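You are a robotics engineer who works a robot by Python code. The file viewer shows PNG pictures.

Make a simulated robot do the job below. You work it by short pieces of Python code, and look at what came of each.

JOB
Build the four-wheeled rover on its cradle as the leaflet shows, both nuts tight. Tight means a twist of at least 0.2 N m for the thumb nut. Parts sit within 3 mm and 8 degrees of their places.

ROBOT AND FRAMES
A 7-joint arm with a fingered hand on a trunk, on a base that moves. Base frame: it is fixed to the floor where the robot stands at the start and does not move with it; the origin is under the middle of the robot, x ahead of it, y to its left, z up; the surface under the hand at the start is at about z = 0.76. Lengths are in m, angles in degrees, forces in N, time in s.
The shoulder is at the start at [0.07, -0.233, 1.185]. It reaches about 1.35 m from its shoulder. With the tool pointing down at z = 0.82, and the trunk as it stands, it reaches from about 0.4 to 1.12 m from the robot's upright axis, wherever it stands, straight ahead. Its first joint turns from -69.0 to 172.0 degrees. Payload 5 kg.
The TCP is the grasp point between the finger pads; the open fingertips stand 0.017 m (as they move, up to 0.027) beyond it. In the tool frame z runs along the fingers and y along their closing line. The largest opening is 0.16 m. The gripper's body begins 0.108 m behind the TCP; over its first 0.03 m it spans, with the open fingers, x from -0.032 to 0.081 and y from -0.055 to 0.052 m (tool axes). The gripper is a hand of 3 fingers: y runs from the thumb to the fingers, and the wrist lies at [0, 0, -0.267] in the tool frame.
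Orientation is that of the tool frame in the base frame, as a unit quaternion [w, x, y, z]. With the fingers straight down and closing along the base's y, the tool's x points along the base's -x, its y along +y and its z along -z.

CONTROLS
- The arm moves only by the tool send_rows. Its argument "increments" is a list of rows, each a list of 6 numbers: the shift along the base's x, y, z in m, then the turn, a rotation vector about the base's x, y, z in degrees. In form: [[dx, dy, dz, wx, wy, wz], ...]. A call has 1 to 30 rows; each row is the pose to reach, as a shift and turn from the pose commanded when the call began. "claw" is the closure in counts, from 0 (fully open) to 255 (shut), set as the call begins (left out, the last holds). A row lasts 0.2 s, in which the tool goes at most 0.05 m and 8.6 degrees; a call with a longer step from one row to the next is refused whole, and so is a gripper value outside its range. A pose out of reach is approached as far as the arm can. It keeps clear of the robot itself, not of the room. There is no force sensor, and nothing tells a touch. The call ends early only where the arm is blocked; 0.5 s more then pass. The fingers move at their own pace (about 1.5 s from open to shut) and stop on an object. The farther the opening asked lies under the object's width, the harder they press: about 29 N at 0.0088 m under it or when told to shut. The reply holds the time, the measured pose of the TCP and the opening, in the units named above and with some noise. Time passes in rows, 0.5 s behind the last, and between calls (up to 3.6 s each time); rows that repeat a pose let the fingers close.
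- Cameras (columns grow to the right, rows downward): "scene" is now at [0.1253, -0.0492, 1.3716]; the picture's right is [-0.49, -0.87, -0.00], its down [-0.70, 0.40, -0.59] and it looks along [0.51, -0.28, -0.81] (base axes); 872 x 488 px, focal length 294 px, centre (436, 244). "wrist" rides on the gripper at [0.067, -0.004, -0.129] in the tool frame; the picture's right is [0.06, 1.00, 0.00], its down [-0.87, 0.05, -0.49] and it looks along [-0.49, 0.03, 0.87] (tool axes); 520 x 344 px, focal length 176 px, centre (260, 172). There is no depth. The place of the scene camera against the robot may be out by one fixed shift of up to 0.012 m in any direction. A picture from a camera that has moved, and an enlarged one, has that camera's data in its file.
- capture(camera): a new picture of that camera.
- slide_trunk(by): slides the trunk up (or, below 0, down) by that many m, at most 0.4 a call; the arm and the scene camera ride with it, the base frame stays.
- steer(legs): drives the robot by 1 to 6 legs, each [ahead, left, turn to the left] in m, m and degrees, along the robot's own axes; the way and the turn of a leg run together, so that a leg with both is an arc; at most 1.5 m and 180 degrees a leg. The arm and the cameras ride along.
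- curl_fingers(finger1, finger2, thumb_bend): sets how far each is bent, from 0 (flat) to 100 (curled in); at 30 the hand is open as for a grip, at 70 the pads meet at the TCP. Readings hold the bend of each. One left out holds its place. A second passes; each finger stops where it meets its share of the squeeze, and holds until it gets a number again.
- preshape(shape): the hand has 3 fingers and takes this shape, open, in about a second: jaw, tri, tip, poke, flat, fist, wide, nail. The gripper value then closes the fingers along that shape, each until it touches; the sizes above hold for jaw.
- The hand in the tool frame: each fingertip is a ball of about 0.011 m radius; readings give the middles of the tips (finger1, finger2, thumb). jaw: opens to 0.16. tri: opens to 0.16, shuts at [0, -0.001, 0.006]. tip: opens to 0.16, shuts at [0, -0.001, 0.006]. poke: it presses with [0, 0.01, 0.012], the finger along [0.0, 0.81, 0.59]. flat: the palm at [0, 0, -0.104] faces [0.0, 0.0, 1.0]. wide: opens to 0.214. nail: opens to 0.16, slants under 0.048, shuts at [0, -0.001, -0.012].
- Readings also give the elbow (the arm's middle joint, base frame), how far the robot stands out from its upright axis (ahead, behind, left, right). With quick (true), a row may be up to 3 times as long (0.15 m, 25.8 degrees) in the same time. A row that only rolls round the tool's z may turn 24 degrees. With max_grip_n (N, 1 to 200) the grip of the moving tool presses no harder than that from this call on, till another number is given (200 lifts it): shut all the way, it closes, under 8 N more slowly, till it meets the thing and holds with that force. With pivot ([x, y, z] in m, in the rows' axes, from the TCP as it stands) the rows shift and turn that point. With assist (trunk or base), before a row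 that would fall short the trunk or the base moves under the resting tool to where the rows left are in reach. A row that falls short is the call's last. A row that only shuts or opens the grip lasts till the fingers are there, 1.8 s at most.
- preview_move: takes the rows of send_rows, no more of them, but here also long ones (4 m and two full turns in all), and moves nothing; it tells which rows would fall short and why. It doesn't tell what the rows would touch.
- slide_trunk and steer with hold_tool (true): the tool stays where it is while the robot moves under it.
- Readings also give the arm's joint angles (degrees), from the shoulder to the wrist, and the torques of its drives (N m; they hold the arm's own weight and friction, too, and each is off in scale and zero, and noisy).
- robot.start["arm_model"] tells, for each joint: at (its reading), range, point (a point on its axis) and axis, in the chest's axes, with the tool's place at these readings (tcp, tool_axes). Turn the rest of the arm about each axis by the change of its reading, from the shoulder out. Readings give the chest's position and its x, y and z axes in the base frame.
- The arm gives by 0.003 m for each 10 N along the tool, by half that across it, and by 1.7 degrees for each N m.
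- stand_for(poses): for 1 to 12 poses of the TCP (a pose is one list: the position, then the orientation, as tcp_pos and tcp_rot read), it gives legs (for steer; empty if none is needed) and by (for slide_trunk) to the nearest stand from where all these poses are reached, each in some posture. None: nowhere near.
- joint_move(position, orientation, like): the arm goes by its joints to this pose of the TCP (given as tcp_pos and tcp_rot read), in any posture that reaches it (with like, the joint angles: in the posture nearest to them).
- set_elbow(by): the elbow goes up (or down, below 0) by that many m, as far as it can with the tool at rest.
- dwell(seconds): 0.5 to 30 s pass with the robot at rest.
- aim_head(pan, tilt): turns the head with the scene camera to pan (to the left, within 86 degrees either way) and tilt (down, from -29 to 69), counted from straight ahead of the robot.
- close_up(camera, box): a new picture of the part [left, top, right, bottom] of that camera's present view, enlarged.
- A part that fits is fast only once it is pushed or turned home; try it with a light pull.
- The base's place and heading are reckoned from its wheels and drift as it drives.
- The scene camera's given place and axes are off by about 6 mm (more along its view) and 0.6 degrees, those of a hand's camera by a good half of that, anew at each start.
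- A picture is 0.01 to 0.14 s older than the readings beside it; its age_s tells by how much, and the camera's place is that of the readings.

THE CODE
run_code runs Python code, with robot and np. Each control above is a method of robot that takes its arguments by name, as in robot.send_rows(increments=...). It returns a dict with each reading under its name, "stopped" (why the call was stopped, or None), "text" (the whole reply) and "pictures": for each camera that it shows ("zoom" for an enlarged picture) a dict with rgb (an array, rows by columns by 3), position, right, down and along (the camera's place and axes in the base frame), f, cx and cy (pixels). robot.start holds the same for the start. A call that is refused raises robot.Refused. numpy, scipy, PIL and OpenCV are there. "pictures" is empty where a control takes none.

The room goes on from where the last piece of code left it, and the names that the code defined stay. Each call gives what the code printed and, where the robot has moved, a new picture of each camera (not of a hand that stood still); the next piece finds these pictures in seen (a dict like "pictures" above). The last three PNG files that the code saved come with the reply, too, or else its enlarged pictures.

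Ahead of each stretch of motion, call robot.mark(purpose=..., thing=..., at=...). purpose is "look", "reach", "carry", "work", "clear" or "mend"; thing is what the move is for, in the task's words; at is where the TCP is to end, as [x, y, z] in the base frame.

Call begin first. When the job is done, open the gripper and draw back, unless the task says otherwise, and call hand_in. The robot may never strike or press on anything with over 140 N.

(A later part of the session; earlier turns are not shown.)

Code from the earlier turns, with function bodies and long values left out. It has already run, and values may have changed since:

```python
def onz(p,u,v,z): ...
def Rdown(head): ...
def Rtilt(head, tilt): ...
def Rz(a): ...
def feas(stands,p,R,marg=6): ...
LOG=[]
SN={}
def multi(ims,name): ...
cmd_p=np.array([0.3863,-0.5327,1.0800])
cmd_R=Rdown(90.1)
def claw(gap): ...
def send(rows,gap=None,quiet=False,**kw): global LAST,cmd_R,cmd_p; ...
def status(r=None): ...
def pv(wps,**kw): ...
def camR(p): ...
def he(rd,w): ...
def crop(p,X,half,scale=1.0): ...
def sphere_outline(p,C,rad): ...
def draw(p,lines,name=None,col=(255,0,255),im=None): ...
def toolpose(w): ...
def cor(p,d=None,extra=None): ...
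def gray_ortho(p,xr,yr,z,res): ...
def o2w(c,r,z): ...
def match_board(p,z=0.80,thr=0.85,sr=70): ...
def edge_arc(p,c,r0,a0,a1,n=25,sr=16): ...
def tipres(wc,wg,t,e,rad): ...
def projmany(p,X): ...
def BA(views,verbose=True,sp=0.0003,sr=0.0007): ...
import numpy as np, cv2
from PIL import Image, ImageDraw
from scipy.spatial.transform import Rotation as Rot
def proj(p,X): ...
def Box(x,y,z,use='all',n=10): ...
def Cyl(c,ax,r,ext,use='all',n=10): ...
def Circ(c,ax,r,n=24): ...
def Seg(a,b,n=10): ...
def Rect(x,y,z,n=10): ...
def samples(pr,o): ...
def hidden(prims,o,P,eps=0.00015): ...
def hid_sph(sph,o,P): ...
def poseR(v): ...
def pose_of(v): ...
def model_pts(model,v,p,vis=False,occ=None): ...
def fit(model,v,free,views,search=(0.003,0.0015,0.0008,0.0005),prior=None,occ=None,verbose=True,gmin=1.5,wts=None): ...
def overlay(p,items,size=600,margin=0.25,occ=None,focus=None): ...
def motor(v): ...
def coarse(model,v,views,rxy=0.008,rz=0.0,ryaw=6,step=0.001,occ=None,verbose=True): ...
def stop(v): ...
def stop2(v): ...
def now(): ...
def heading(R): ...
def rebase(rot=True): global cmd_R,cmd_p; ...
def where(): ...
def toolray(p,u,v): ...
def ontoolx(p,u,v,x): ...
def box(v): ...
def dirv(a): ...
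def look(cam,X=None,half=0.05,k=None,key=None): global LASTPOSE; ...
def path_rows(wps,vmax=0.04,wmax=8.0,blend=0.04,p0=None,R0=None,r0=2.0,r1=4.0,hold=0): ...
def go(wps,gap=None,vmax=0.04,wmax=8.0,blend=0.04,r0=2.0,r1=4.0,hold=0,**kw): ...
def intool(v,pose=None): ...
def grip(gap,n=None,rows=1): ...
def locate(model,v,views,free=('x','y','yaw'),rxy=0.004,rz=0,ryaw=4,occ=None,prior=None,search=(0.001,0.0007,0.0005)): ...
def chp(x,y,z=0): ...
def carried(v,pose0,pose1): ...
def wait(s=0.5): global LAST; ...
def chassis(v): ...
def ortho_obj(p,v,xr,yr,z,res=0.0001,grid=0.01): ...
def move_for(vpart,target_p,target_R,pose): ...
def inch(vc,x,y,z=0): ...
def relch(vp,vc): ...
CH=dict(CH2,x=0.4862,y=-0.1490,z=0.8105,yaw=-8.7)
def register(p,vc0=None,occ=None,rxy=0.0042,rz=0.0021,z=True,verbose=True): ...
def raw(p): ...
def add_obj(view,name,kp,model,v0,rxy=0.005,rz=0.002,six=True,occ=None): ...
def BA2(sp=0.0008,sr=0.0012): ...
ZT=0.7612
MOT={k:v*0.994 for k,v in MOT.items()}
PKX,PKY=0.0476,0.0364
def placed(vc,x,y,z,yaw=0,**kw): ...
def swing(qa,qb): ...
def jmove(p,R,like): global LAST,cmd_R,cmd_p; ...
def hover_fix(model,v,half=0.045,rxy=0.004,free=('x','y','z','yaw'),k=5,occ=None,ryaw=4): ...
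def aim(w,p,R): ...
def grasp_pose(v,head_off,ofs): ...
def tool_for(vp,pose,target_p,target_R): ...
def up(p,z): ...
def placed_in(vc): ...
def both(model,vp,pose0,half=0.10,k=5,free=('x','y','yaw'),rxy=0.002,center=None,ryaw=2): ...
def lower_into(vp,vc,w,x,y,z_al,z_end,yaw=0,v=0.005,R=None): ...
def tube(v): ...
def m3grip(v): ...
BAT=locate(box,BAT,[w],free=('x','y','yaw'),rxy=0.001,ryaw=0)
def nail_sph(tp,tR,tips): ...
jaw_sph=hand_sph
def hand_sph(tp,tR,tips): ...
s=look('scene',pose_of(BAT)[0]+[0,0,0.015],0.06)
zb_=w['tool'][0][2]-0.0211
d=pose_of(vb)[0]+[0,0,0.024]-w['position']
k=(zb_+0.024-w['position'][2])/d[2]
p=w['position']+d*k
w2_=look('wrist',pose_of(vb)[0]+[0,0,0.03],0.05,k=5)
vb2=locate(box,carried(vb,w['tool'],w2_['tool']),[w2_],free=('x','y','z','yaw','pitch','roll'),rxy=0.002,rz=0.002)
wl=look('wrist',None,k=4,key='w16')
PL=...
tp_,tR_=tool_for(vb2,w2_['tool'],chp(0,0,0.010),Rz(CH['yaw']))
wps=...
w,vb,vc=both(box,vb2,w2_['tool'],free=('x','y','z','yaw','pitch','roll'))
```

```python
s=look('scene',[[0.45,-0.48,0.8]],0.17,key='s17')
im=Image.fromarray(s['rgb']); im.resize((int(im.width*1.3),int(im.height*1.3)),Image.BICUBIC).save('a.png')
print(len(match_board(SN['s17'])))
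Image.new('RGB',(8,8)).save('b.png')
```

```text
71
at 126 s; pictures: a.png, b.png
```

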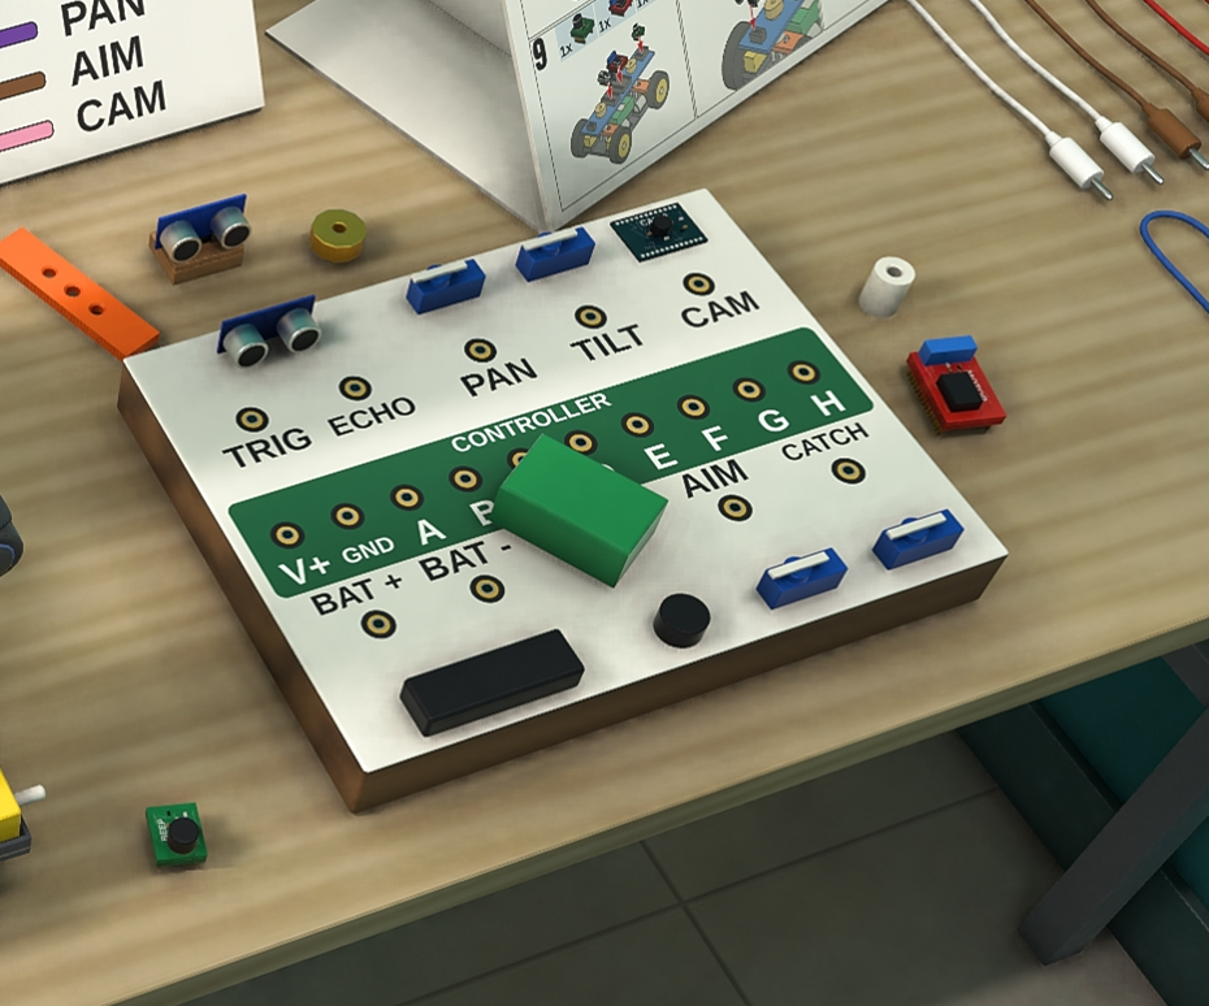

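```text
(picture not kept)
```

```python
ZB=0.7965
P=[onz(s,u/1.3,v_/1.3,ZB+0.024) for u,v_ in [(543,433),(668,502),(631,556),(503,487)]]
c=np.mean(P,0); d=P[0]-P[1]+P[3]-P[2]; print(np.linalg.norm(P[0]-P[1]),np.linalg.norm(P[1]-P[2]))
BAT=dict(x=c[0],y=c[1],z=ZB,yaw=np.degrees(np.arctan2(d[1],d[0])),L=0.0577,W=0.0355,H=0.0238)
BAT=locate(box,BAT,[s],rxy=0.002); _=fit(box,BAT,['x','y','yaw','L','W','H'],[s],search=(0.001,0.0007))
overlay(s,[(box,BAT)],400).save('a.png')
def Rpoint(az,tilt,flip=False):
    """tool z leans by tilt from straight down toward azimuth az; closing line level; camera (tool x) on the upper side unless flip"""
    R=Rtilt(az-90,tilt)
    return R@Rz(180) if flip else R
print(Rpoint(0,70).round(2))
st=[(-0.075,0.114,0,0.188)]
for p in ([0.49,-0.27,0.80],[0.42,-0.47,0.84],[0.62,-0.27,0.80]):
    print(p)
    for az in range(-60,241,20):
        e,Q=feas(st,p,Rpoint(az,70),marg=4); print('  ',az,round(float(e[0]),3),Q[0].round(0) if e[0]<0.003 else '')
```

```text
0.05778460338984259 0.03408011771785182
coarse [ 0.8 -0.6  0. ] 0.0 4.6
x=0.4184(0.10) y=-0.4631(0.16) yaw=22.84(0.30) | n,med mm [(86, 0.16)]
x=0.4187(0.16) y=-0.4635(0.24) yaw=22.89(0.28) L=0.0581(0.15) W=0.0355(0.36) H=0.0229(0.36) | n,med mm [(89, 0.04)]
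[[ 0.34  0.    0.94]
 [ 0.   -1.    0.  ]
 [ 0.94  0.   -0.34]]
[0.49, -0.27, 0.8]
   -60 0.05 
   -40 0.012 
   -20 0.0 [ -3.  52. -62. 124.  80. -39. 109.]
   0 0.0 [  26.   69. -101.  123.   69.  -31.  133.]
   20 0.0 [  5.  77. -71. 120.  41. -10. 142.]
   40 0.0 [-32.  44.  11. 113. -32.  10. 123.]
   60 0.0 [  1.  79. -49. 105.   1.  32. 136.]
   80 0.0 [ 32.  76. -74.  96. -18.  49. 123.]
   100 0.0 [ 51.  68. -87.  84. -50.  60.  96.]
   120 0.0 [  69.   53. -110.   70.  -80.   68.   60.]
   140 0.014 
   160 0.054 
   180 0.03 
   200 0.0 [ 81. -14. 132.  68.  78.  73. 125.]
   220 0.051 
   240 0.138 
[0.42, -0.47, 0.84]
   -60 0.0 [  48.   73. -102.  126.  -20. -110. -114.]
   -40 0.0 [  74.   69. -134.  127.  -61. -107.  -71.]
   -20 0.0 [-38.  11.  29. 127.  -7. -25. 118.]
   0 0.0 [-41.  20.  36. 121. -27.  -8. 126.]
   20 0.0 [  32.   93. -107.  112.   50.    8.  157.]
   40 0.0 [-44.  48.  33. 103. -43.  29. 121.]
   60 0.0 [-40.  64.  20.  92. -47.  47. 111.]
   80 0.0 [  54.   86. -102.   86.  -15.   69.  119.]
   100 0.0 [  81.   71. -130.   72.  -61.   80.   70.]
   120 0.033 
   140 0.073 
   160 0.038 
   180 0.0 [ 84.  10. 136.  67.  80.  78. 126.]
   200 0.0 [ 69. -12. 102.  76.  80.  54. 101.]
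   220 0.035 
   240 0.108 
[0.62, -0.27, 0.8]
   -60 0.026 
   -40 0.05 
   -20 0.0 [  78.   41. -135.  114.  -75.  -99.  -59.]
   0 0.0 [ 16.  64. -70. 115.  45. -34. 141.]
   20 0.0 [  8.  70. -57. 111.  24. -11. 147.]
   40 0.0 [ 12.  72. -56. 104.   9.  12. 146.]
   60 0.0 [ 27.  72. -65.  94.  -5.  34. 140.]
   80 0.0 [ 35.  64. -62.  81. -38.  50. 115.]
   100 0.0 [ 60.  54. -91.  62. -66.  66.  84.]
   120 0.0 [  80.   34. -143.   49.  -63.   97.   63.]
   140 0.064 
   160 0.105 
   180 0.093 
   200 0.046 
   220 0.0 [ 78. -13. 132.  50.  76.  86. 120.]
   240 0.051
at 126 s; pictures: a.png
```

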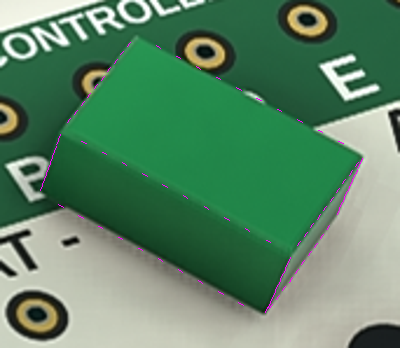

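```python
Image.new('RGB',(8,8)).save('a.png')
BAT.update(L=0.058,W=0.0355,H=0.0235)
def g1pose(v,tilt=-12):
    R=Rpoint(v['yaw']+180,tilt); ball=pose_of(v)[0]+dirv(v['yaw']+180)*0.008+[0,0,0.0172]
    return ball-R@np.array([0,-0.0007,0.0058]),R
G1p,G1R=g1pose(BAT)
AZ=75; ST=np.array([0.437,-0.44,ZB])
def after(pose,vp,target_p,target_R):
    return tool_for(vp,pose,target_p,target_R)
# standing: battery's -x end up, its bottom (label) toward AZ
Rs_=np.stack([[0,0,-1.],np.cross(-dirv(AZ),[0,0,-1.]),-dirv(AZ)],1)
Sp,SR=tool_for(BAT,(G1p,G1R),ST+[0,0,0.029+0.001]+dirv(AZ)*0.01175,Rs_); print(Sp,SR.round(2),heading(SR))
def between(R0,R1,s): return Rot.from_rotvec(Rot.from_matrix(R1@R0.T).as_rotvec()*s).as_matrix()@R0
w_=[(up(cmd_p,0.92),cmd_R),(G1p+[0,0,0.08],G1R),(G1p,G1R),(G1p+[0,0,0.04],G1R),(Sp+[0,0,0.03],Rpoint(AZ,10)),(Sp+[0,0,0.02],SR),(Sp,SR)]
pv(w_); pv(w_+[(Sp,Rpoint(AZ,-20))]); pv(w_+[(Sp,Rpoint(AZ,-20)),(Sp-dirv(AZ)*0.045-[0,0,0.012],Rpoint(AZ,50)),(Sp+[0,0,0.05],Rdown(AZ+90)),(chp(0,0,0.1),Rdown(95)),(chp(0,0,0.02),Rdown(95)),([0.6,0,0.85],Rdown(95))])
```

```text
[ 0.4348 -0.4509  0.8357] [[ 0.05  0.97  0.25]
 [ 0.2  -0.26  0.94]
 [ 0.98 -0.   -0.21]] -14.999999999999998
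21 every row is in reach
27 every row is in reach
26 every row is in reach
at 129 s; pictures: scene, wrist, a.png
```

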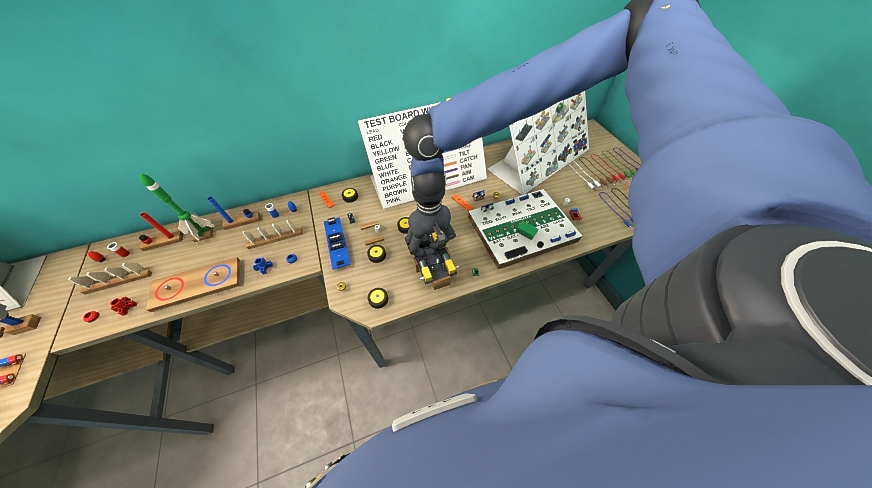

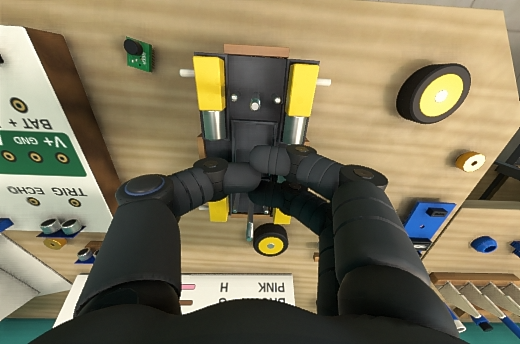

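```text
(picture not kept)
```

```python
robot.mark(purpose='mend',thing='battery',at=[float(x) for x in G1p])
r=go([(cmd_p+[0,0,0.03],cmd_R,0.03),(up(cmd_p,0.905)+[0,-0.02,0],cmd_R),(G1p+[0,0.03,0.08],G1R),(G1p+[0,0,0.06],G1R)],gap=0.02,blend=0.02,quiet=True)
LAST=robot.preshape(shape='jaw'); LOG.append(LAST)
r=go([(G1p+[0,0,0.026],G1R)],gap=0.05,vmax=0.007)
w,BAT=hover_fix(box,BAT,half=0.05)
overlay(w,[(box,BAT)],600,0.8).save('a.png')
```

```text
t 136.0 tcp [0.4096, -0.465, 0.844] err mm [-0.   1.  -1.4] deg [ 0.04 -0.05  0.01] gap 0.0547 [58.0, 58.0, 55.0] [[0.0157, 0.0346, 0.0065], [-0.015, 0.0341, 0.0055], [-0.0009, -0.0429, 0.0044]]
   q [91.4, 93.8, -115.2, 121.9, -57.2, -13.1, 0.1] tq [12.97, -0.26, 13.67, 6.48, 0.89, -0.32, -0.15] chest [-0.076, 0.1114, 1.3704]
coarse [-0.5 -1.2  1.4] 0.0 4.36
x=0.4183(0.17) y=-0.4639(0.10) z=0.7973(0.27) yaw=22.52(0.20) | n,med mm [(64, 0.05)]
in tool mm [ 1.7  -2.29 48.62] tool-cmd [ 0.1   0.89 -0.17]
at 136 s; pictures: scene, wrist, a.png
```

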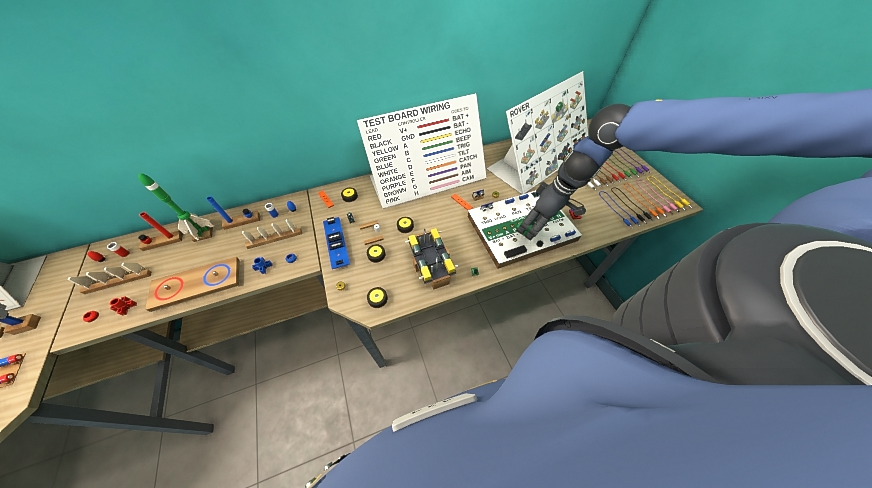

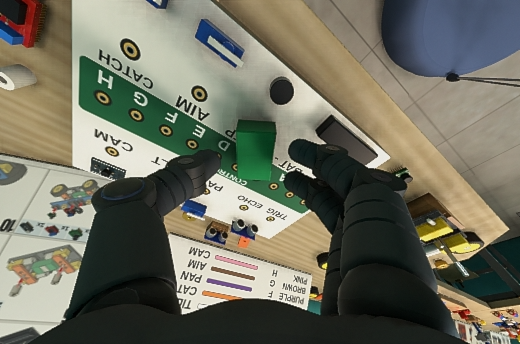

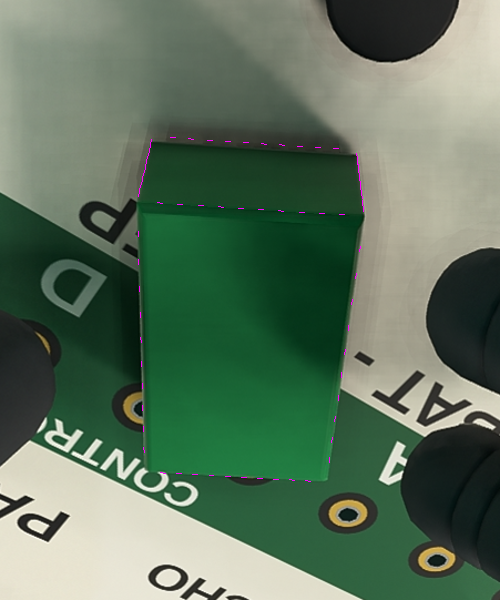

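```python
tp_,tR_=aim(w,*g1pose(dict(BAT,z=BAT['z']-0.0003)))
r=go([(tp_,tR_)],vmax=0.012)
r=grip(0,20)
w=look('wrist',pose_of(BAT)[0]+[0,0,0.012],0.05,k=5)
vb=locate(box,BAT,[w],free=('x','y','z','yaw'),rxy=0.003,rz=0.0014); print(intool(vb,w['tool'])[0])
overlay(w,[(box,vb)],500,0.8).save('a.png')
```

```text
t 137.3 tcp [0.4085, -0.4667, 0.8194] err mm [-0.9  1.  -0.6] deg [0.04 0.04 0.22] gap 0.0495 [57.0, 58.0, 57.0] [[0.0153, 0.0353, 0.007], [-0.0148, 0.0349, 0.0069], [0.0, -0.037, 0.005]]
   q [89.1, 92.7, -116.7, 120.4, -53.4, -13.9, -1.2] tq [13.52, 1.34, 13.47, 7.08, 0.88, -0.3, -0.21] chest [-0.0759, 0.1114, 1.3703]
t 138.7 tcp [0.4085, -0.4669, 0.8194] err mm [-0.9  0.8 -0.6] deg [0.04 0.04 0.22] gap 0.0319 [63.0, 63.0, 62.0] [[0.0144, 0.0262, 0.0061], [-0.0148, 0.0252, 0.0063], [-0.0004, -0.0274, 0.0044]]
   q [89.1, 92.7, -116.7, 120.4, -53.4, -13.9, -1.2] tq [13.3, 0.8, 13.56, 6.85, 0.87, -0.36, -0.1] chest [-0.0759, 0.1113, 1.3703]
coarse [-0.2  0.5  0.7] 0.0 3.76
x=0.4176(0.19) y=-0.4637(0.13) z=0.7984(0.26) yaw=22.76(0.24) | n,med mm [(55, 0.04)]
[-0.0047 -0.0008  0.0241]
at 139 s; pictures: scene, wrist, a.png
```

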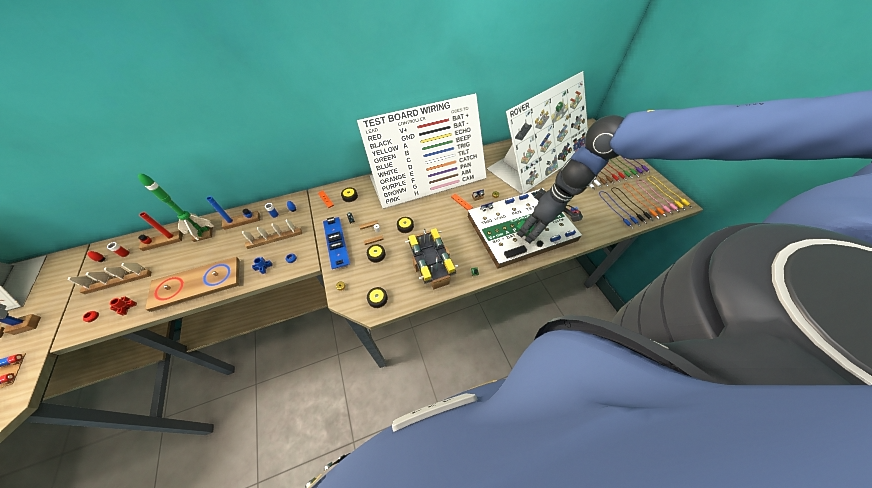

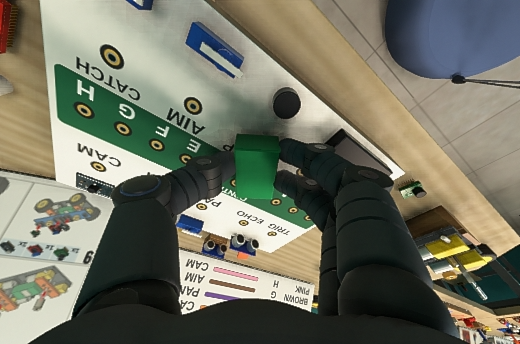

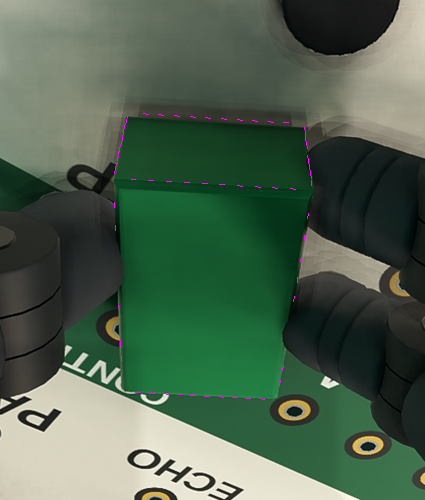

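```python
AZ=80; ST=np.array([0.436,-0.44,ZB])
Rs_=np.stack([[0,0,-1.],np.cross(-dirv(AZ),[0,0,-1.]),-dirv(AZ)],1)
Sp,SR=tool_for(vb,w['tool'],ST+[0,0,0.029+0.0005]+dirv(AZ)*0.01175,Rs_); print(Sp)
pose_g=w['tool']
wps=[(cmd_p+[0,0,0.025],cmd_R,0.025),(up(Sp,0.875),between(cmd_R,Rpoint(AZ,25),0.5)),(up(Sp,0.88),Rpoint(AZ,25)),(Sp+[0,0,0.03],SR),(Sp+[0,0,0.008],SR,0.012)]
rr=pv(wps)
if 'every row' in rr['text']:
    robot.mark(purpose='mend',thing='battery',at=[float(x) for x in Sp])
    r=go(wps,blend=0.015,wmax=7)
    w=look('wrist',ST+[0,0,0.03],0.06,k=4); s=look('scene',ST+[0,0,0.03],0.10)
    v2=carried(vb,pose_g,w['tool']); print(pose_of(v2)[0]+pose_of(v2)[1]@np.array([0.029,0,0.01175]),pose_of(v2)[1][:,0])
    multi([overlay(w,[(box,v2)],500,0.8),overlay(s,[(box,v2)],700,2.5)],'a.png')
```

```text
[ 0.4349 -0.4508  0.8356]
29 every row is in reach
t 146.2 tcp [0.4359, -0.4497, 0.8447] err mm [1.  1.1 1.1] deg [ 0.25 -0.07 -0.01] gap 0.0315 [63.0, 63.0, 62.0] [[0.0144, 0.0262, 0.0061], [-0.0148, 0.0252, 0.0063], [-0.0004, -0.0274, 0.0044]]
   q [61.4, 83.4, -115.8, 84.4, 12.7, 73.7, 139.7] tq [17.55, 24.36, 10.75, 2.77, 2.04, 0.97, -0.13] chest [-0.076, 0.1108, 1.3731]
[ 0.4357 -0.4398  0.8057] [-0.0005  0.0053 -1.    ]
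at 146 s; pictures: scene, wrist, a.png
```

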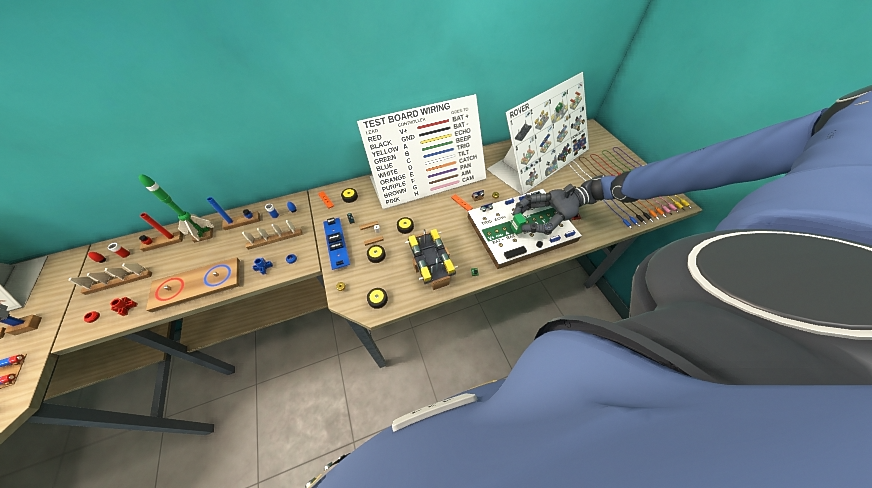

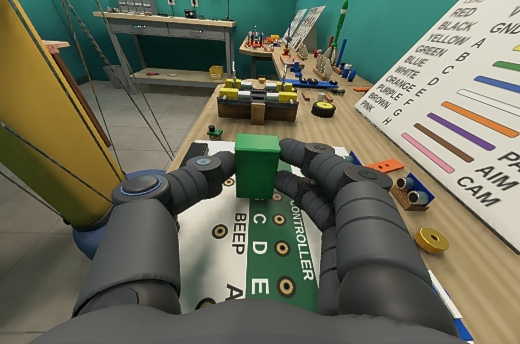

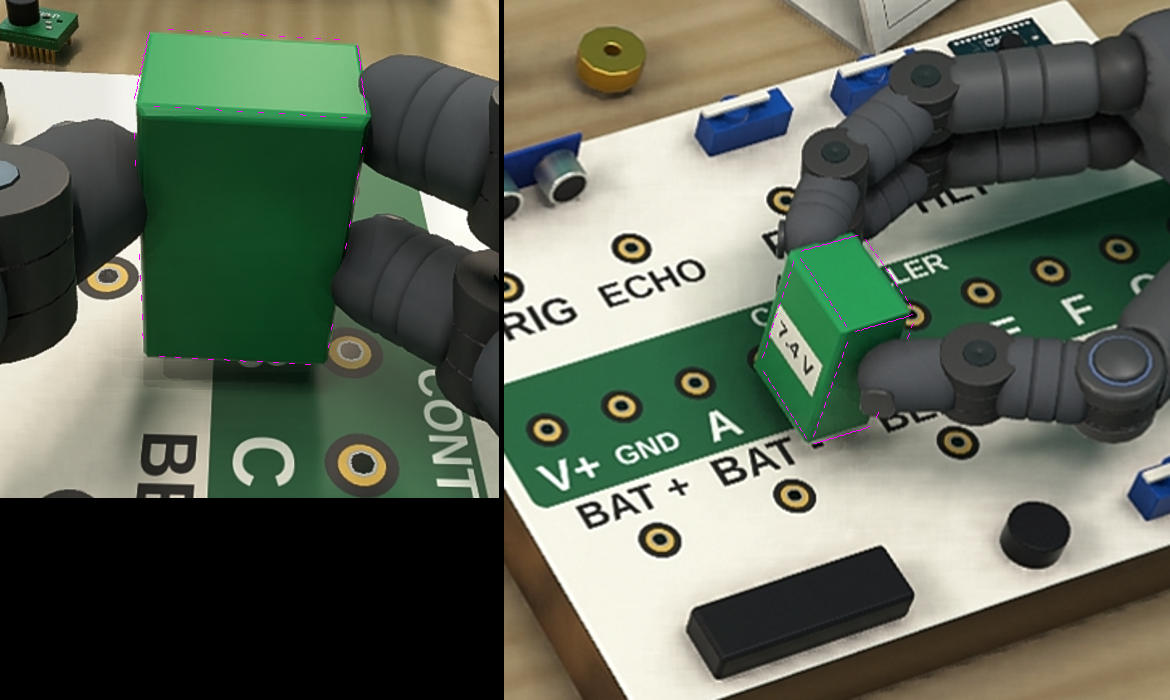

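```python
wroom=look('wrist',None,k=3,key='w18')
r=go([(cmd_p-[0,0,0.0095],cmd_R)],vmax=0.005)
off=now()[0]-cmd_p
r=grip(0.056)
R2=Rpoint(AZ,-20); G2=ST+[0,0,0.046]-R2@np.array([0,-0.0007,0.0058])
r=go([(cmd_p+[0,0,0.008],between(cmd_R,R2,0.15)),(G2+[0,0,0.004],between(cmd_R,R2,0.8)),(G2,R2)],wmax=7,blend=0.002,vmax=0.02)
w=look('wrist',ST+[0,0,0.04],0.05,k=5); s=look('scene',ST+[0,0,0.03],0.07)
def standing(v): return [Box((-v['H']/2,v['H']/2),(-v['W']/2,v['W']/2),(0,v['L']))]
vs=dict(x=ST[0],y=ST[1],z=ZB,yaw=AZ,L=0.058,W=0.0355,H=0.023)
vs=locate(standing,vs,[w],free=('x','y','z','yaw'),rxy=0.004,rz=0.0014,prior=dict(z=0.001))
print(w['tool'][1].T@(pose_of(vs)[0]+[0,0,0.046]-w['tool'][0]))
multi([overlay(w,[(standing,vs)],500,0.8),overlay(s,[(standing,vs)],500,1.5)],'a.png')
```

```text
t 147.4 tcp [0.4354, -0.4506, 0.8348] err mm [0.5 0.2 0.7] deg [ 0.25 -0.07 -0.01] gap 0.0315 [63.0, 63.0, 62.0] [[0.0149, 0.025, 0.0059], [-0.0148, 0.0252, 0.0063], [-0.0004, -0.0274, 0.0044]]
   q [59.3, 82.6, -114.9, 83.3, 14.8, 73.8, 140.7] tq [17.0, 24.72, 10.09, 2.49, 1.76, 0.57, -0.12] chest [-0.0761, 0.1108, 1.3732]
t 148.6 tcp [0.4355, -0.4506, 0.8345] err mm [0.6 0.2 0.4] deg [ 0.25 -0.07 -0.01] gap 0.0543 [56.0, 56.0, 56.0] [[0.0153, 0.0384, 0.0062], [-0.0157, 0.038, 0.0065], [0.0008, -0.0387, 0.0052]]
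   q [59.3, 82.5, -114.8, 83.3, 14.8, 73.8, 140.7] tq [18.0, 25.74, 10.07, 2.91, 1.96, 0.79, -0.14] chest [-0.0761, 0.1108, 1.3731]
t 153.1 tcp [0.437, -0.4397, 0.8487] err mm [-0.  -1.5  0.7] deg [0.06 0.06 0.1 ] gap 0.0545 [56.0, 56.0, 56.0] [[0.0153, 0.0384, 0.0062], [-0.0157, 0.038, 0.0065], [0.0003, -0.0403, 0.005]]
   q [96.2, 67.9, -123.4, 120.4, -83.0, -21.3, 154.4] tq [29.6, -3.13, 12.26, 5.13, -0.79, -0.54, -0.15] chest [-0.0746, 0.1124, 1.3705]
coarse [ 0.2  0.9 -1.4] -2.0 4.61
x=0.4365(0.06) y=-0.4387(0.21) z=0.7957(0.25) yaw=79.96(0.40) | n,med mm [(69, 0.08)]
[ 0.0013 -0.0011  0.0051]
at 153 s; pictures: scene, wrist, a.png
```

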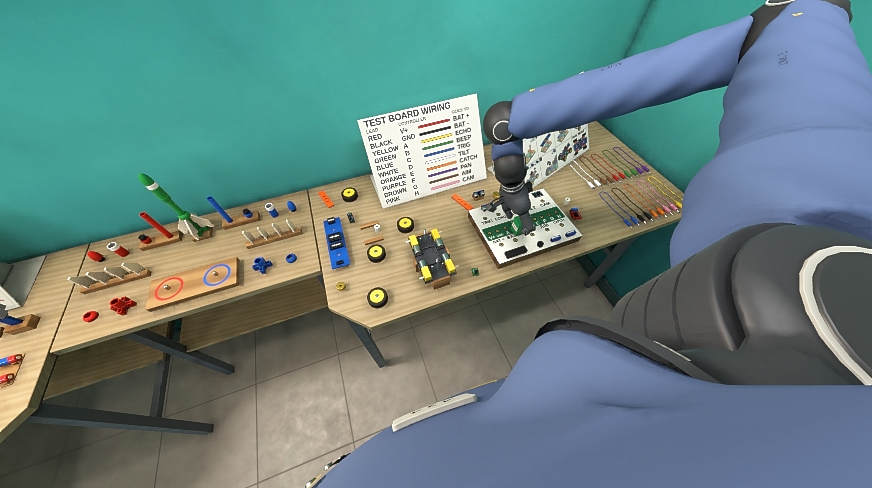

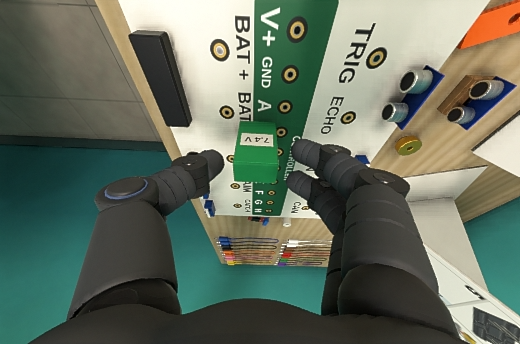

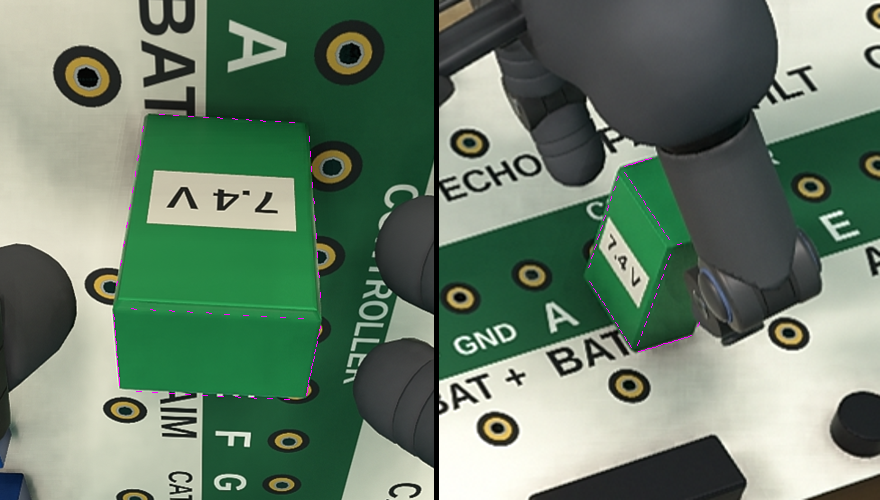

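```python
r=send([(cmd_p+dirv(AZ)*0.0014,cmd_R)],gap=0.0,max_grip_n=12)
piv=cmd_p+(pose_of(vs)[0]-dirv(AZ)*0.0115-(w['tool'][0]+dirv(AZ)*0.0014))
axis=dirv(AZ-90); p0,R0=cmd_p.copy(),cmd_R.copy(); wps=[]
for a in np.linspace(7,70,10):
    Q=Rot.from_rotvec(axis*np.radians(a)).as_matrix(); wps.append((piv+Q@(p0-piv)+[0,0,0.002*min(1,a/14)-0.0012*max(0,(a-49)/21)],Q@R0))
print(wps[-1][0],wps[-1][1][:,2])
if 0.028<r['finger_gap']<0.036:
    r=go(wps,wmax=6,blend=0.001)
    s=look('scene',ST+[0,-0.03,0.02],0.07)
    Image.fromarray(s['rgb']).resize((s['rgb'].shape[1]*2,s['rgb'].shape[0]*2),Image.BICUBIC).save('a.png')
```

```text
t 153.8 tcp [0.4374, -0.4366, 0.8474] err mm [ 0.1  0.2 -0.6] deg [0.05 0.05 0.02] gap 0.0397 [60.0, 60.0, 60.0] [[0.0153, 0.0309, 0.0058], [-0.015, 0.0297, 0.0071], [-0.0006, -0.0317, 0.0047]]
   q [96.1, 67.7, -123.3, 120.5, -83.1, -21.3, 154.8] tq [30.21, -3.28, 11.78, 5.68, -1.02, -0.52, -0.16] chest [-0.0745, 0.1124, 1.3705]
[ 0.4274 -0.4929  0.8276] [ 0.133   0.7544 -0.6428]
at 154 s; pictures: scene, wrist
```

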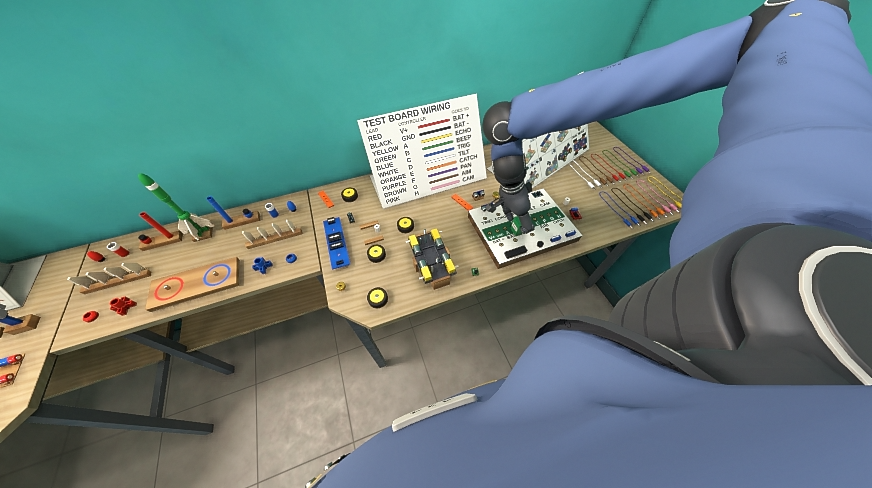

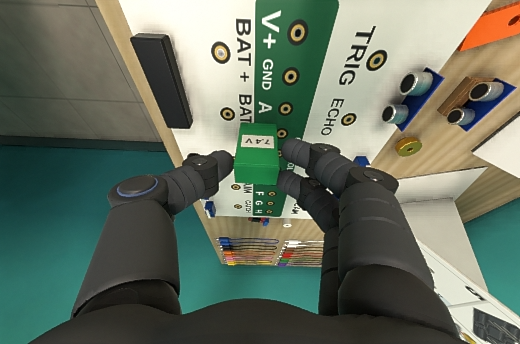

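```python
r=grip(0,12)
if 0.028<r['finger_gap']<0.036:
    r=go(wps,wmax=6,blend=0.001)
s=look('scene',ST+[0,-0.03,0.02],0.07)
Image.fromarray(s['rgb']).resize((s['rgb'].shape[1]*2,s['rgb'].shape[0]*2),Image.BICUBIC).save('a.png')
```

```text
t 154.6 tcp [0.4372, -0.4368, 0.8472] err mm [-0.1 -0.  -0.8] deg [0.06 0.06 0.1 ] gap 0.0306 [62.0, 62.0, 62.0] [[0.0155, 0.0263, 0.0061], [-0.0156, 0.0251, 0.0075], [-0.0002, -0.0262, 0.0051]]
   q [96.1, 67.7, -123.3, 120.5, -83.0, -21.3, 154.7] tq [30.09, -3.28, 11.95, 5.58, -1.02, -0.6, -0.17] chest [-0.0747, 0.1122, 1.3705]
t 157.9 tcp [0.427, -0.4925, 0.8273] err mm [-0.4  0.4 -0.3] deg [ 0.13 -0.22 -0.12] gap 0.0299 [62.0, 62.0, 62.0] [[0.0155, 0.0263, 0.0061], [-0.0156, 0.0251, 0.0075], [-0.0002, -0.0262, 0.0051]]
   q [86.0, 89.8, -122.3, 92.8, -39.6, 46.4, 108.4] tq [15.71, 3.7, 13.65, 3.9, 0.92, 0.96, -0.07] chest [-0.0755, 0.1099, 1.3716]
at 158 s; pictures: scene, wrist, a.png
```

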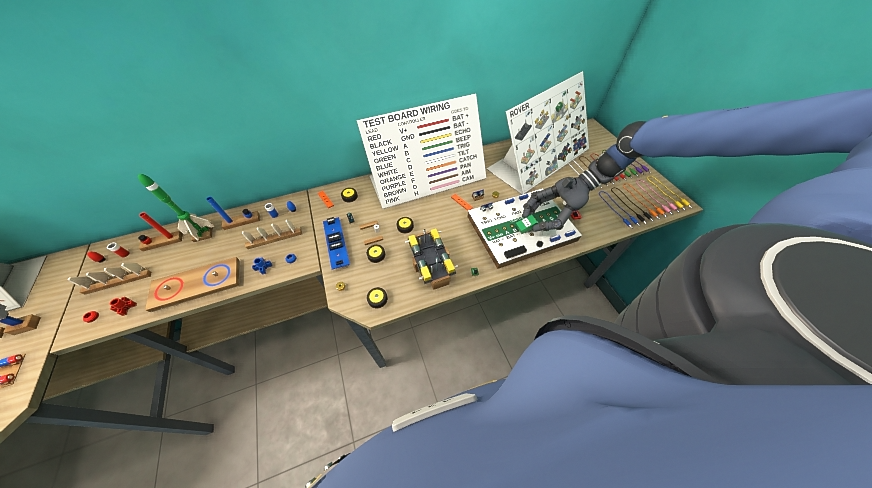

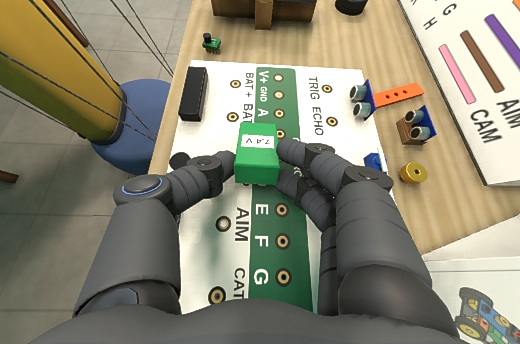

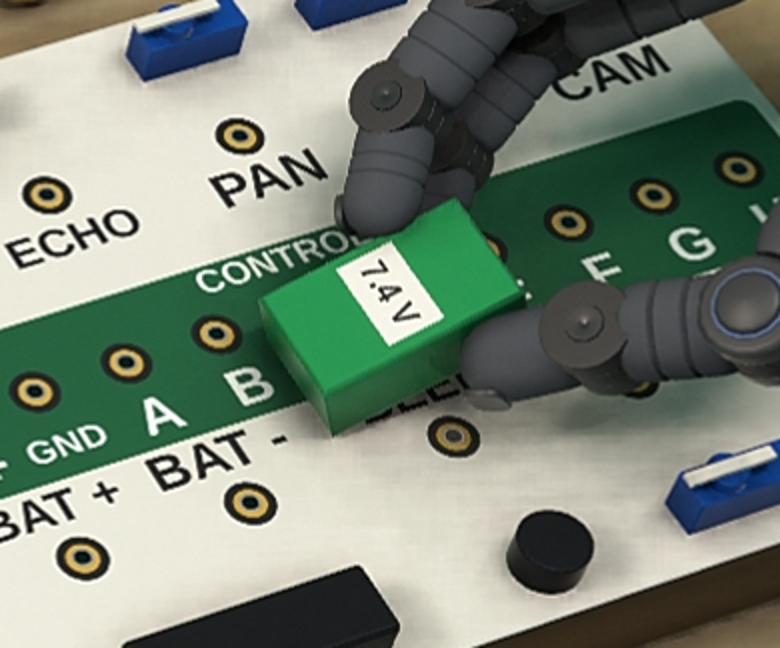

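```python
r=grip(0.058)
s=look('scene',ST+[0,-0.03,0.02],0.07)
c=pose_of(vs)[0]-dirv(AZ)*(0.0115+0.029)
BAT=locate(box,dict(x=c[0],y=c[1],z=0.7958,yaw=AZ,L=0.058,W=0.0355,H=0.023),[s],rxy=0.008,ryaw=6)
def pinchpose(v,hball=0.0178,hd=-90):
    R=Rdown(v['yaw']+hd+15.4); return pose_of(v)[0]+[0,0,hball]-R@np.array([-0.0075,-0.0007,0.0058]),R
T,R2=pinchpose(BAT)
robot.mark(purpose='reach',thing='battery',at=[float(x) for x in T])
r=go([(cmd_p+[0,0,0.02],between(cmd_R,R2,0.2),0.02),(T+[0,0,0.026],R2)],wmax=7,blend=0.005,gap=0.054)
def curl(**kw):
    global LAST
    LAST=robot.curl_fingers(**kw); LOG.append(LAST); status(); return LAST
curl(finger1=34)
w,BAT=hover_fix(box,BAT,half=0.05)
overlay(w,[(box,BAT)],600,0.8).save('a.png')
```

```text
t 159.3 tcp [0.4274, -0.4925, 0.8275] err mm [ 0.   0.4 -0.1] deg [ 0.11 -0.03 -0.12] gap 0.0568 [56.0, 56.0, 56.0] [[0.015, 0.0392, 0.0069], [-0.0154, 0.0387, 0.0054], [0.0007, -0.0399, 0.005]]
   q [86.0, 89.8, -122.3, 92.8, -39.6, 46.4, 108.4] tq [15.45, 3.61, 13.59, 3.67, 0.9, 0.85, -0.16] chest [-0.0756, 0.1099, 1.3716]
coarse [2. 4. 0.] 0.0 3.71
x=0.4311(0.12) y=-0.4743(0.13) yaw=79.15(0.28) | n,med mm [(83, 0.17)]
t 161.8 tcp [0.4317, -0.4671, 0.8446] err mm [ 0.5 -0.3 -0.8] deg [0.32 0.01 0.15] gap 0.0537 [57.0, 57.0, 56.0] [[0.0155, 0.0374, 0.006], [-0.0149, 0.037, 0.0062], [0.0005, -0.0383, 0.0054]]
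   q [92.0, 83.4, -114.4, 116.1, -69.6, -9.4, 116.3] tq [20.94, -0.36, 14.14, 5.51, 0.08, -0.19, -0.14] chest [-0.0754, 0.1115, 1.373]
t 163.1 tcp [0.4317, -0.4672, 0.8447] err mm [ 0.5 -0.4 -0.7] deg [0.4  0.1  0.07] gap 0.0922 [42.0, 57.0, 56.0] [[0.0151, 0.0671, 0.0069], [-0.0149, 0.037, 0.0062], [0.0005, -0.0383, 0.0054]]
   q [92.0, 83.4, -114.3, 116.1, -69.7, -9.4, 116.3] tq [20.89, -0.91, 14.13, 4.93, 0.18, -0.24, -0.16] chest [-0.0755, 0.1113, 1.3729]
coarse [-0.5 -1.2 -1.4] 0.0 4.67
x=0.4308(0.05) y=-0.4746(0.14) z=0.7962(0.30) yaw=79.43(0.14) | n,med mm [(85, 0.1)]
in tool mm [-8.23 -1.74 47.64] tool-cmd [ 0.68  0.19 -1.5 ]
at 163 s; pictures: scene, wrist, a.png
```

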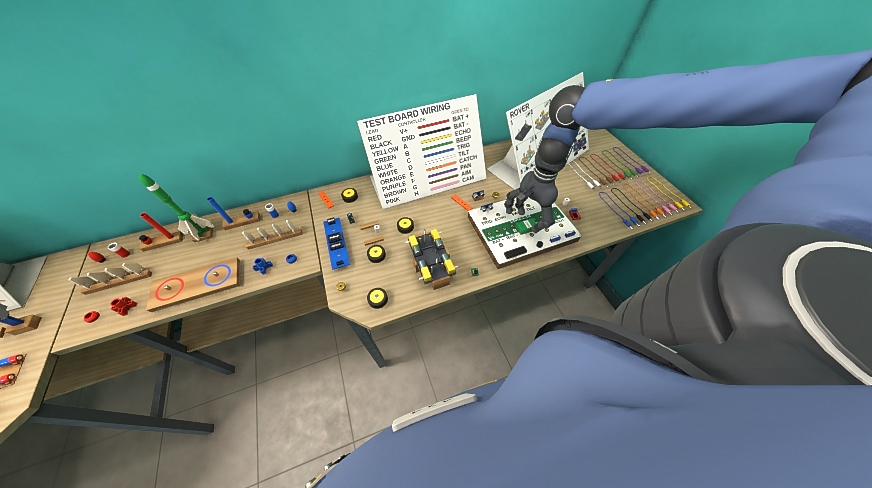

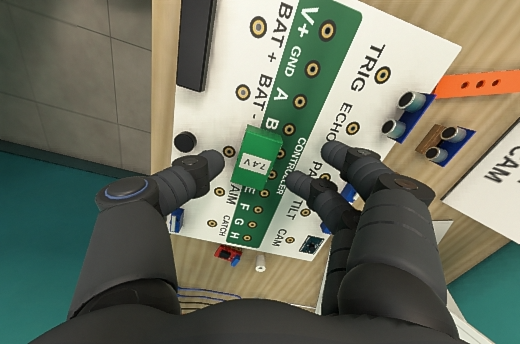

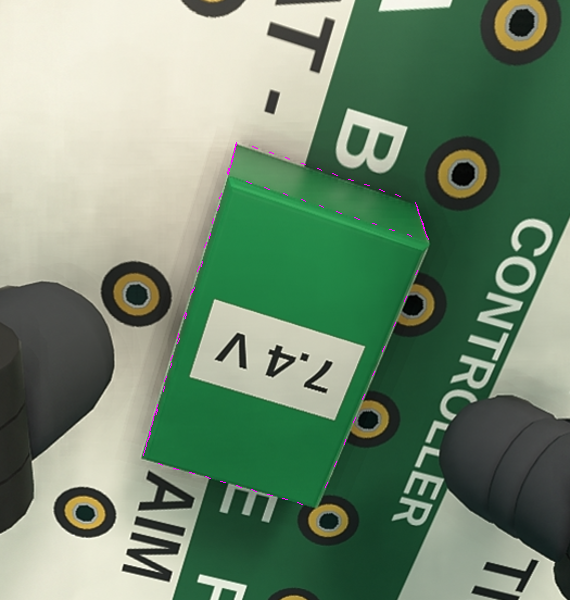

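```python
tp_,tR_=aim(w,*pinchpose(BAT,0.0172))
r=go([(tp_,tR_)],vmax=0.012,max_grip_n=20)
curl(finger2=68,thumb_bend=68)
w=look('wrist',pose_of(BAT)[0]+[0,0,0.012],0.05,k=5)
vb=locate(box,BAT,[w],free=('x','y','z','yaw'),rxy=0.004,rz=0.0014,ryaw=8); print(intool(vb,w['tool'])[0],vb['yaw']-heading(w['tool'][1]))
overlay(w,[(box,vb)],500,0.8).save('a.png')
```

```text
t 164.6 tcp [0.4297, -0.4666, 0.8201] err mm [-0.4  0.7 -0.6] deg [-0.07  0.17 -0.25] gap 0.1077 [34.0, 57.0, 56.0] [[0.0144, 0.083, 0.0067], [-0.0149, 0.037, 0.0062], [0.0005, -0.0383, 0.0054]]
   q [89.6, 82.5, -115.0, 115.1, -66.9, -11.2, 115.9] tq [21.47, 0.9, 13.52, 5.3, 0.15, -0.38, -0.17] chest [-0.0756, 0.1114, 1.3729]
t 165.8 tcp [0.4303, -0.4672, 0.8216] err mm [0.2 0.1 0.9] deg [ 0.1   0.02 -0.25] gap 0.0845 [34.0, 57.0, 69.0] [[0.0144, 0.083, 0.0067], [-0.0151, 0.0353, 0.0099], [-0.0002, -0.0164, 0.0052]]
   q [89.6, 82.6, -115.0, 115.3, -67.0, -11.3, 115.9] tq [20.72, 0.63, 12.88, 5.5, 0.52, -0.41, -0.13] chest [-0.0759, 0.1117, 1.373]
coarse [3.7 0.2 1.4] -2.0 2.84
x=0.4347(0.14) y=-0.4743(0.18) z=0.7975(0.33) yaw=77.56(0.39) | n,med mm [(42, 0.1)]
[-0.0076  0.005   0.0242] 73.0408146695356
at 166 s; pictures: scene, wrist, a.png
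```

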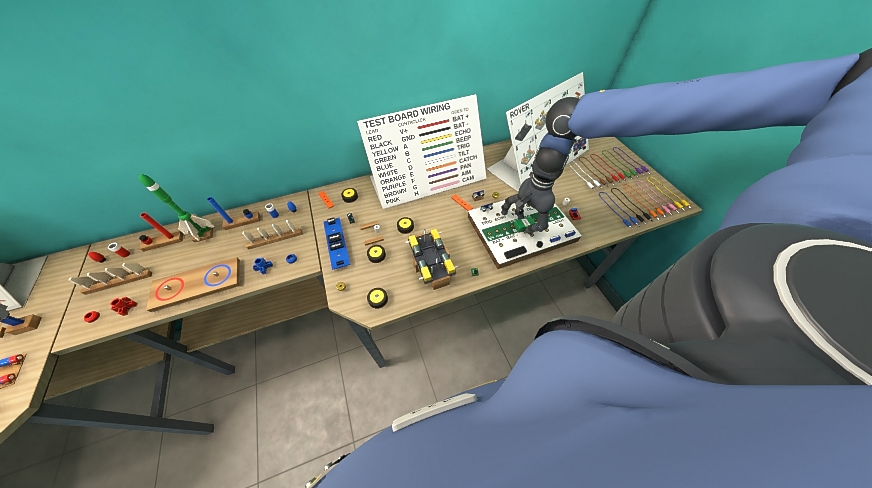

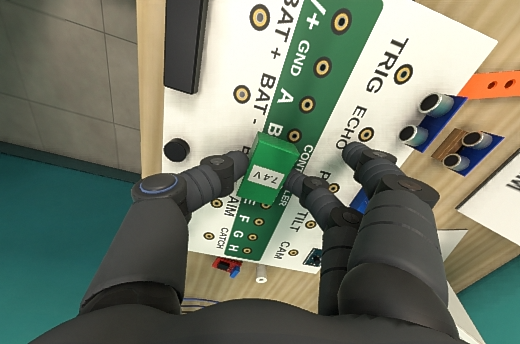

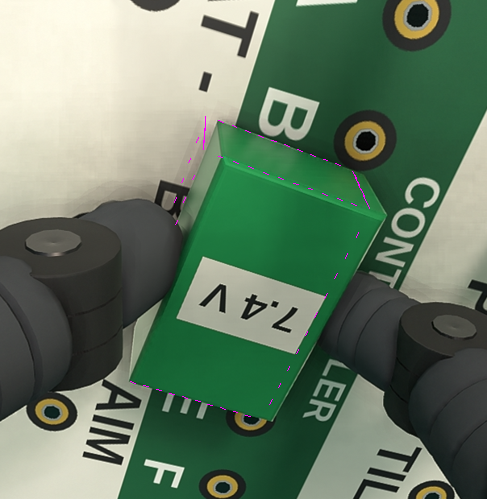

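```python
robot.mark(purpose='mend',thing='battery',at=[float(x) for x in cmd_p])
curl(thumb_bend=62)
curl(finger2=67)
w=look('wrist',pose_of(BAT)[0]+[0,0,0.012],0.05,k=5)
vb=locate(box,BAT,[w],free=('x','y','z','yaw'),rxy=0.005,rz=0.0014,ryaw=8)
vb6=fit(box,dict(vb,pitch=0,roll=0),['x','y','z','yaw','pitch','roll'],[w],search=(0.001,0.0007,0.0005)); print(intool(vb,w['tool'])[0],vb['yaw']-heading(w['tool'][1]))
overlay(w,[(box,vb)],500,0.8).save('a.png')
```

```text
t 166.8 tcp [0.4305, -0.467, 0.8202] err mm [ 0.4  0.3 -0.5] deg [ 0.17  0.1  -0.25] gap 0.0984 [34.0, 57.0, 61.0] [[0.0144, 0.083, 0.0067], [-0.0151, 0.0353, 0.0099], [0.0004, -0.0303, 0.0044]]
   q [89.6, 82.5, -115.0, 115.1, -66.9, -11.2, 115.9] tq [21.22, 0.14, 13.67, 5.36, 0.1, -0.13, -0.18] chest [-0.0754, 0.1113, 1.3729]
t 168.0 tcp [0.4303, -0.467, 0.8204] err mm [ 0.2  0.3 -0.3] deg [ 0.17  0.1  -0.25] gap 0.0996 [34.0, 65.0, 61.0] [[0.0144, 0.083, 0.0067], [-0.0152, 0.0199, 0.0065], [0.0006, -0.0306, 0.0052]]
   q [89.6, 82.5, -115.0, 115.1, -66.9, -11.1, 115.9] tq [21.14, -0.15, 13.61, 5.47, 0.3, -0.3, -0.14] chest [-0.0755, 0.1114, 1.3729]
coarse [-5.   0.6  1.4] -8.0 2.86
x=0.4252(0.17) y=-0.4740(0.21) z=0.7978(0.34) yaw=72.45(0.34) | n,med mm [(42, 0.11)]
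x=0.4243(0.21) y=-0.4740(0.28) z=0.7974(0.40) yaw=71.83(0.46) pitch=0.17(0.38) roll=2.52(1.00) | n,med mm [(46, 0.13)]
[-0.007  -0.0045  0.0228] 67.95325207044948
at 168 s; pictures: scene, wrist, a.png
```

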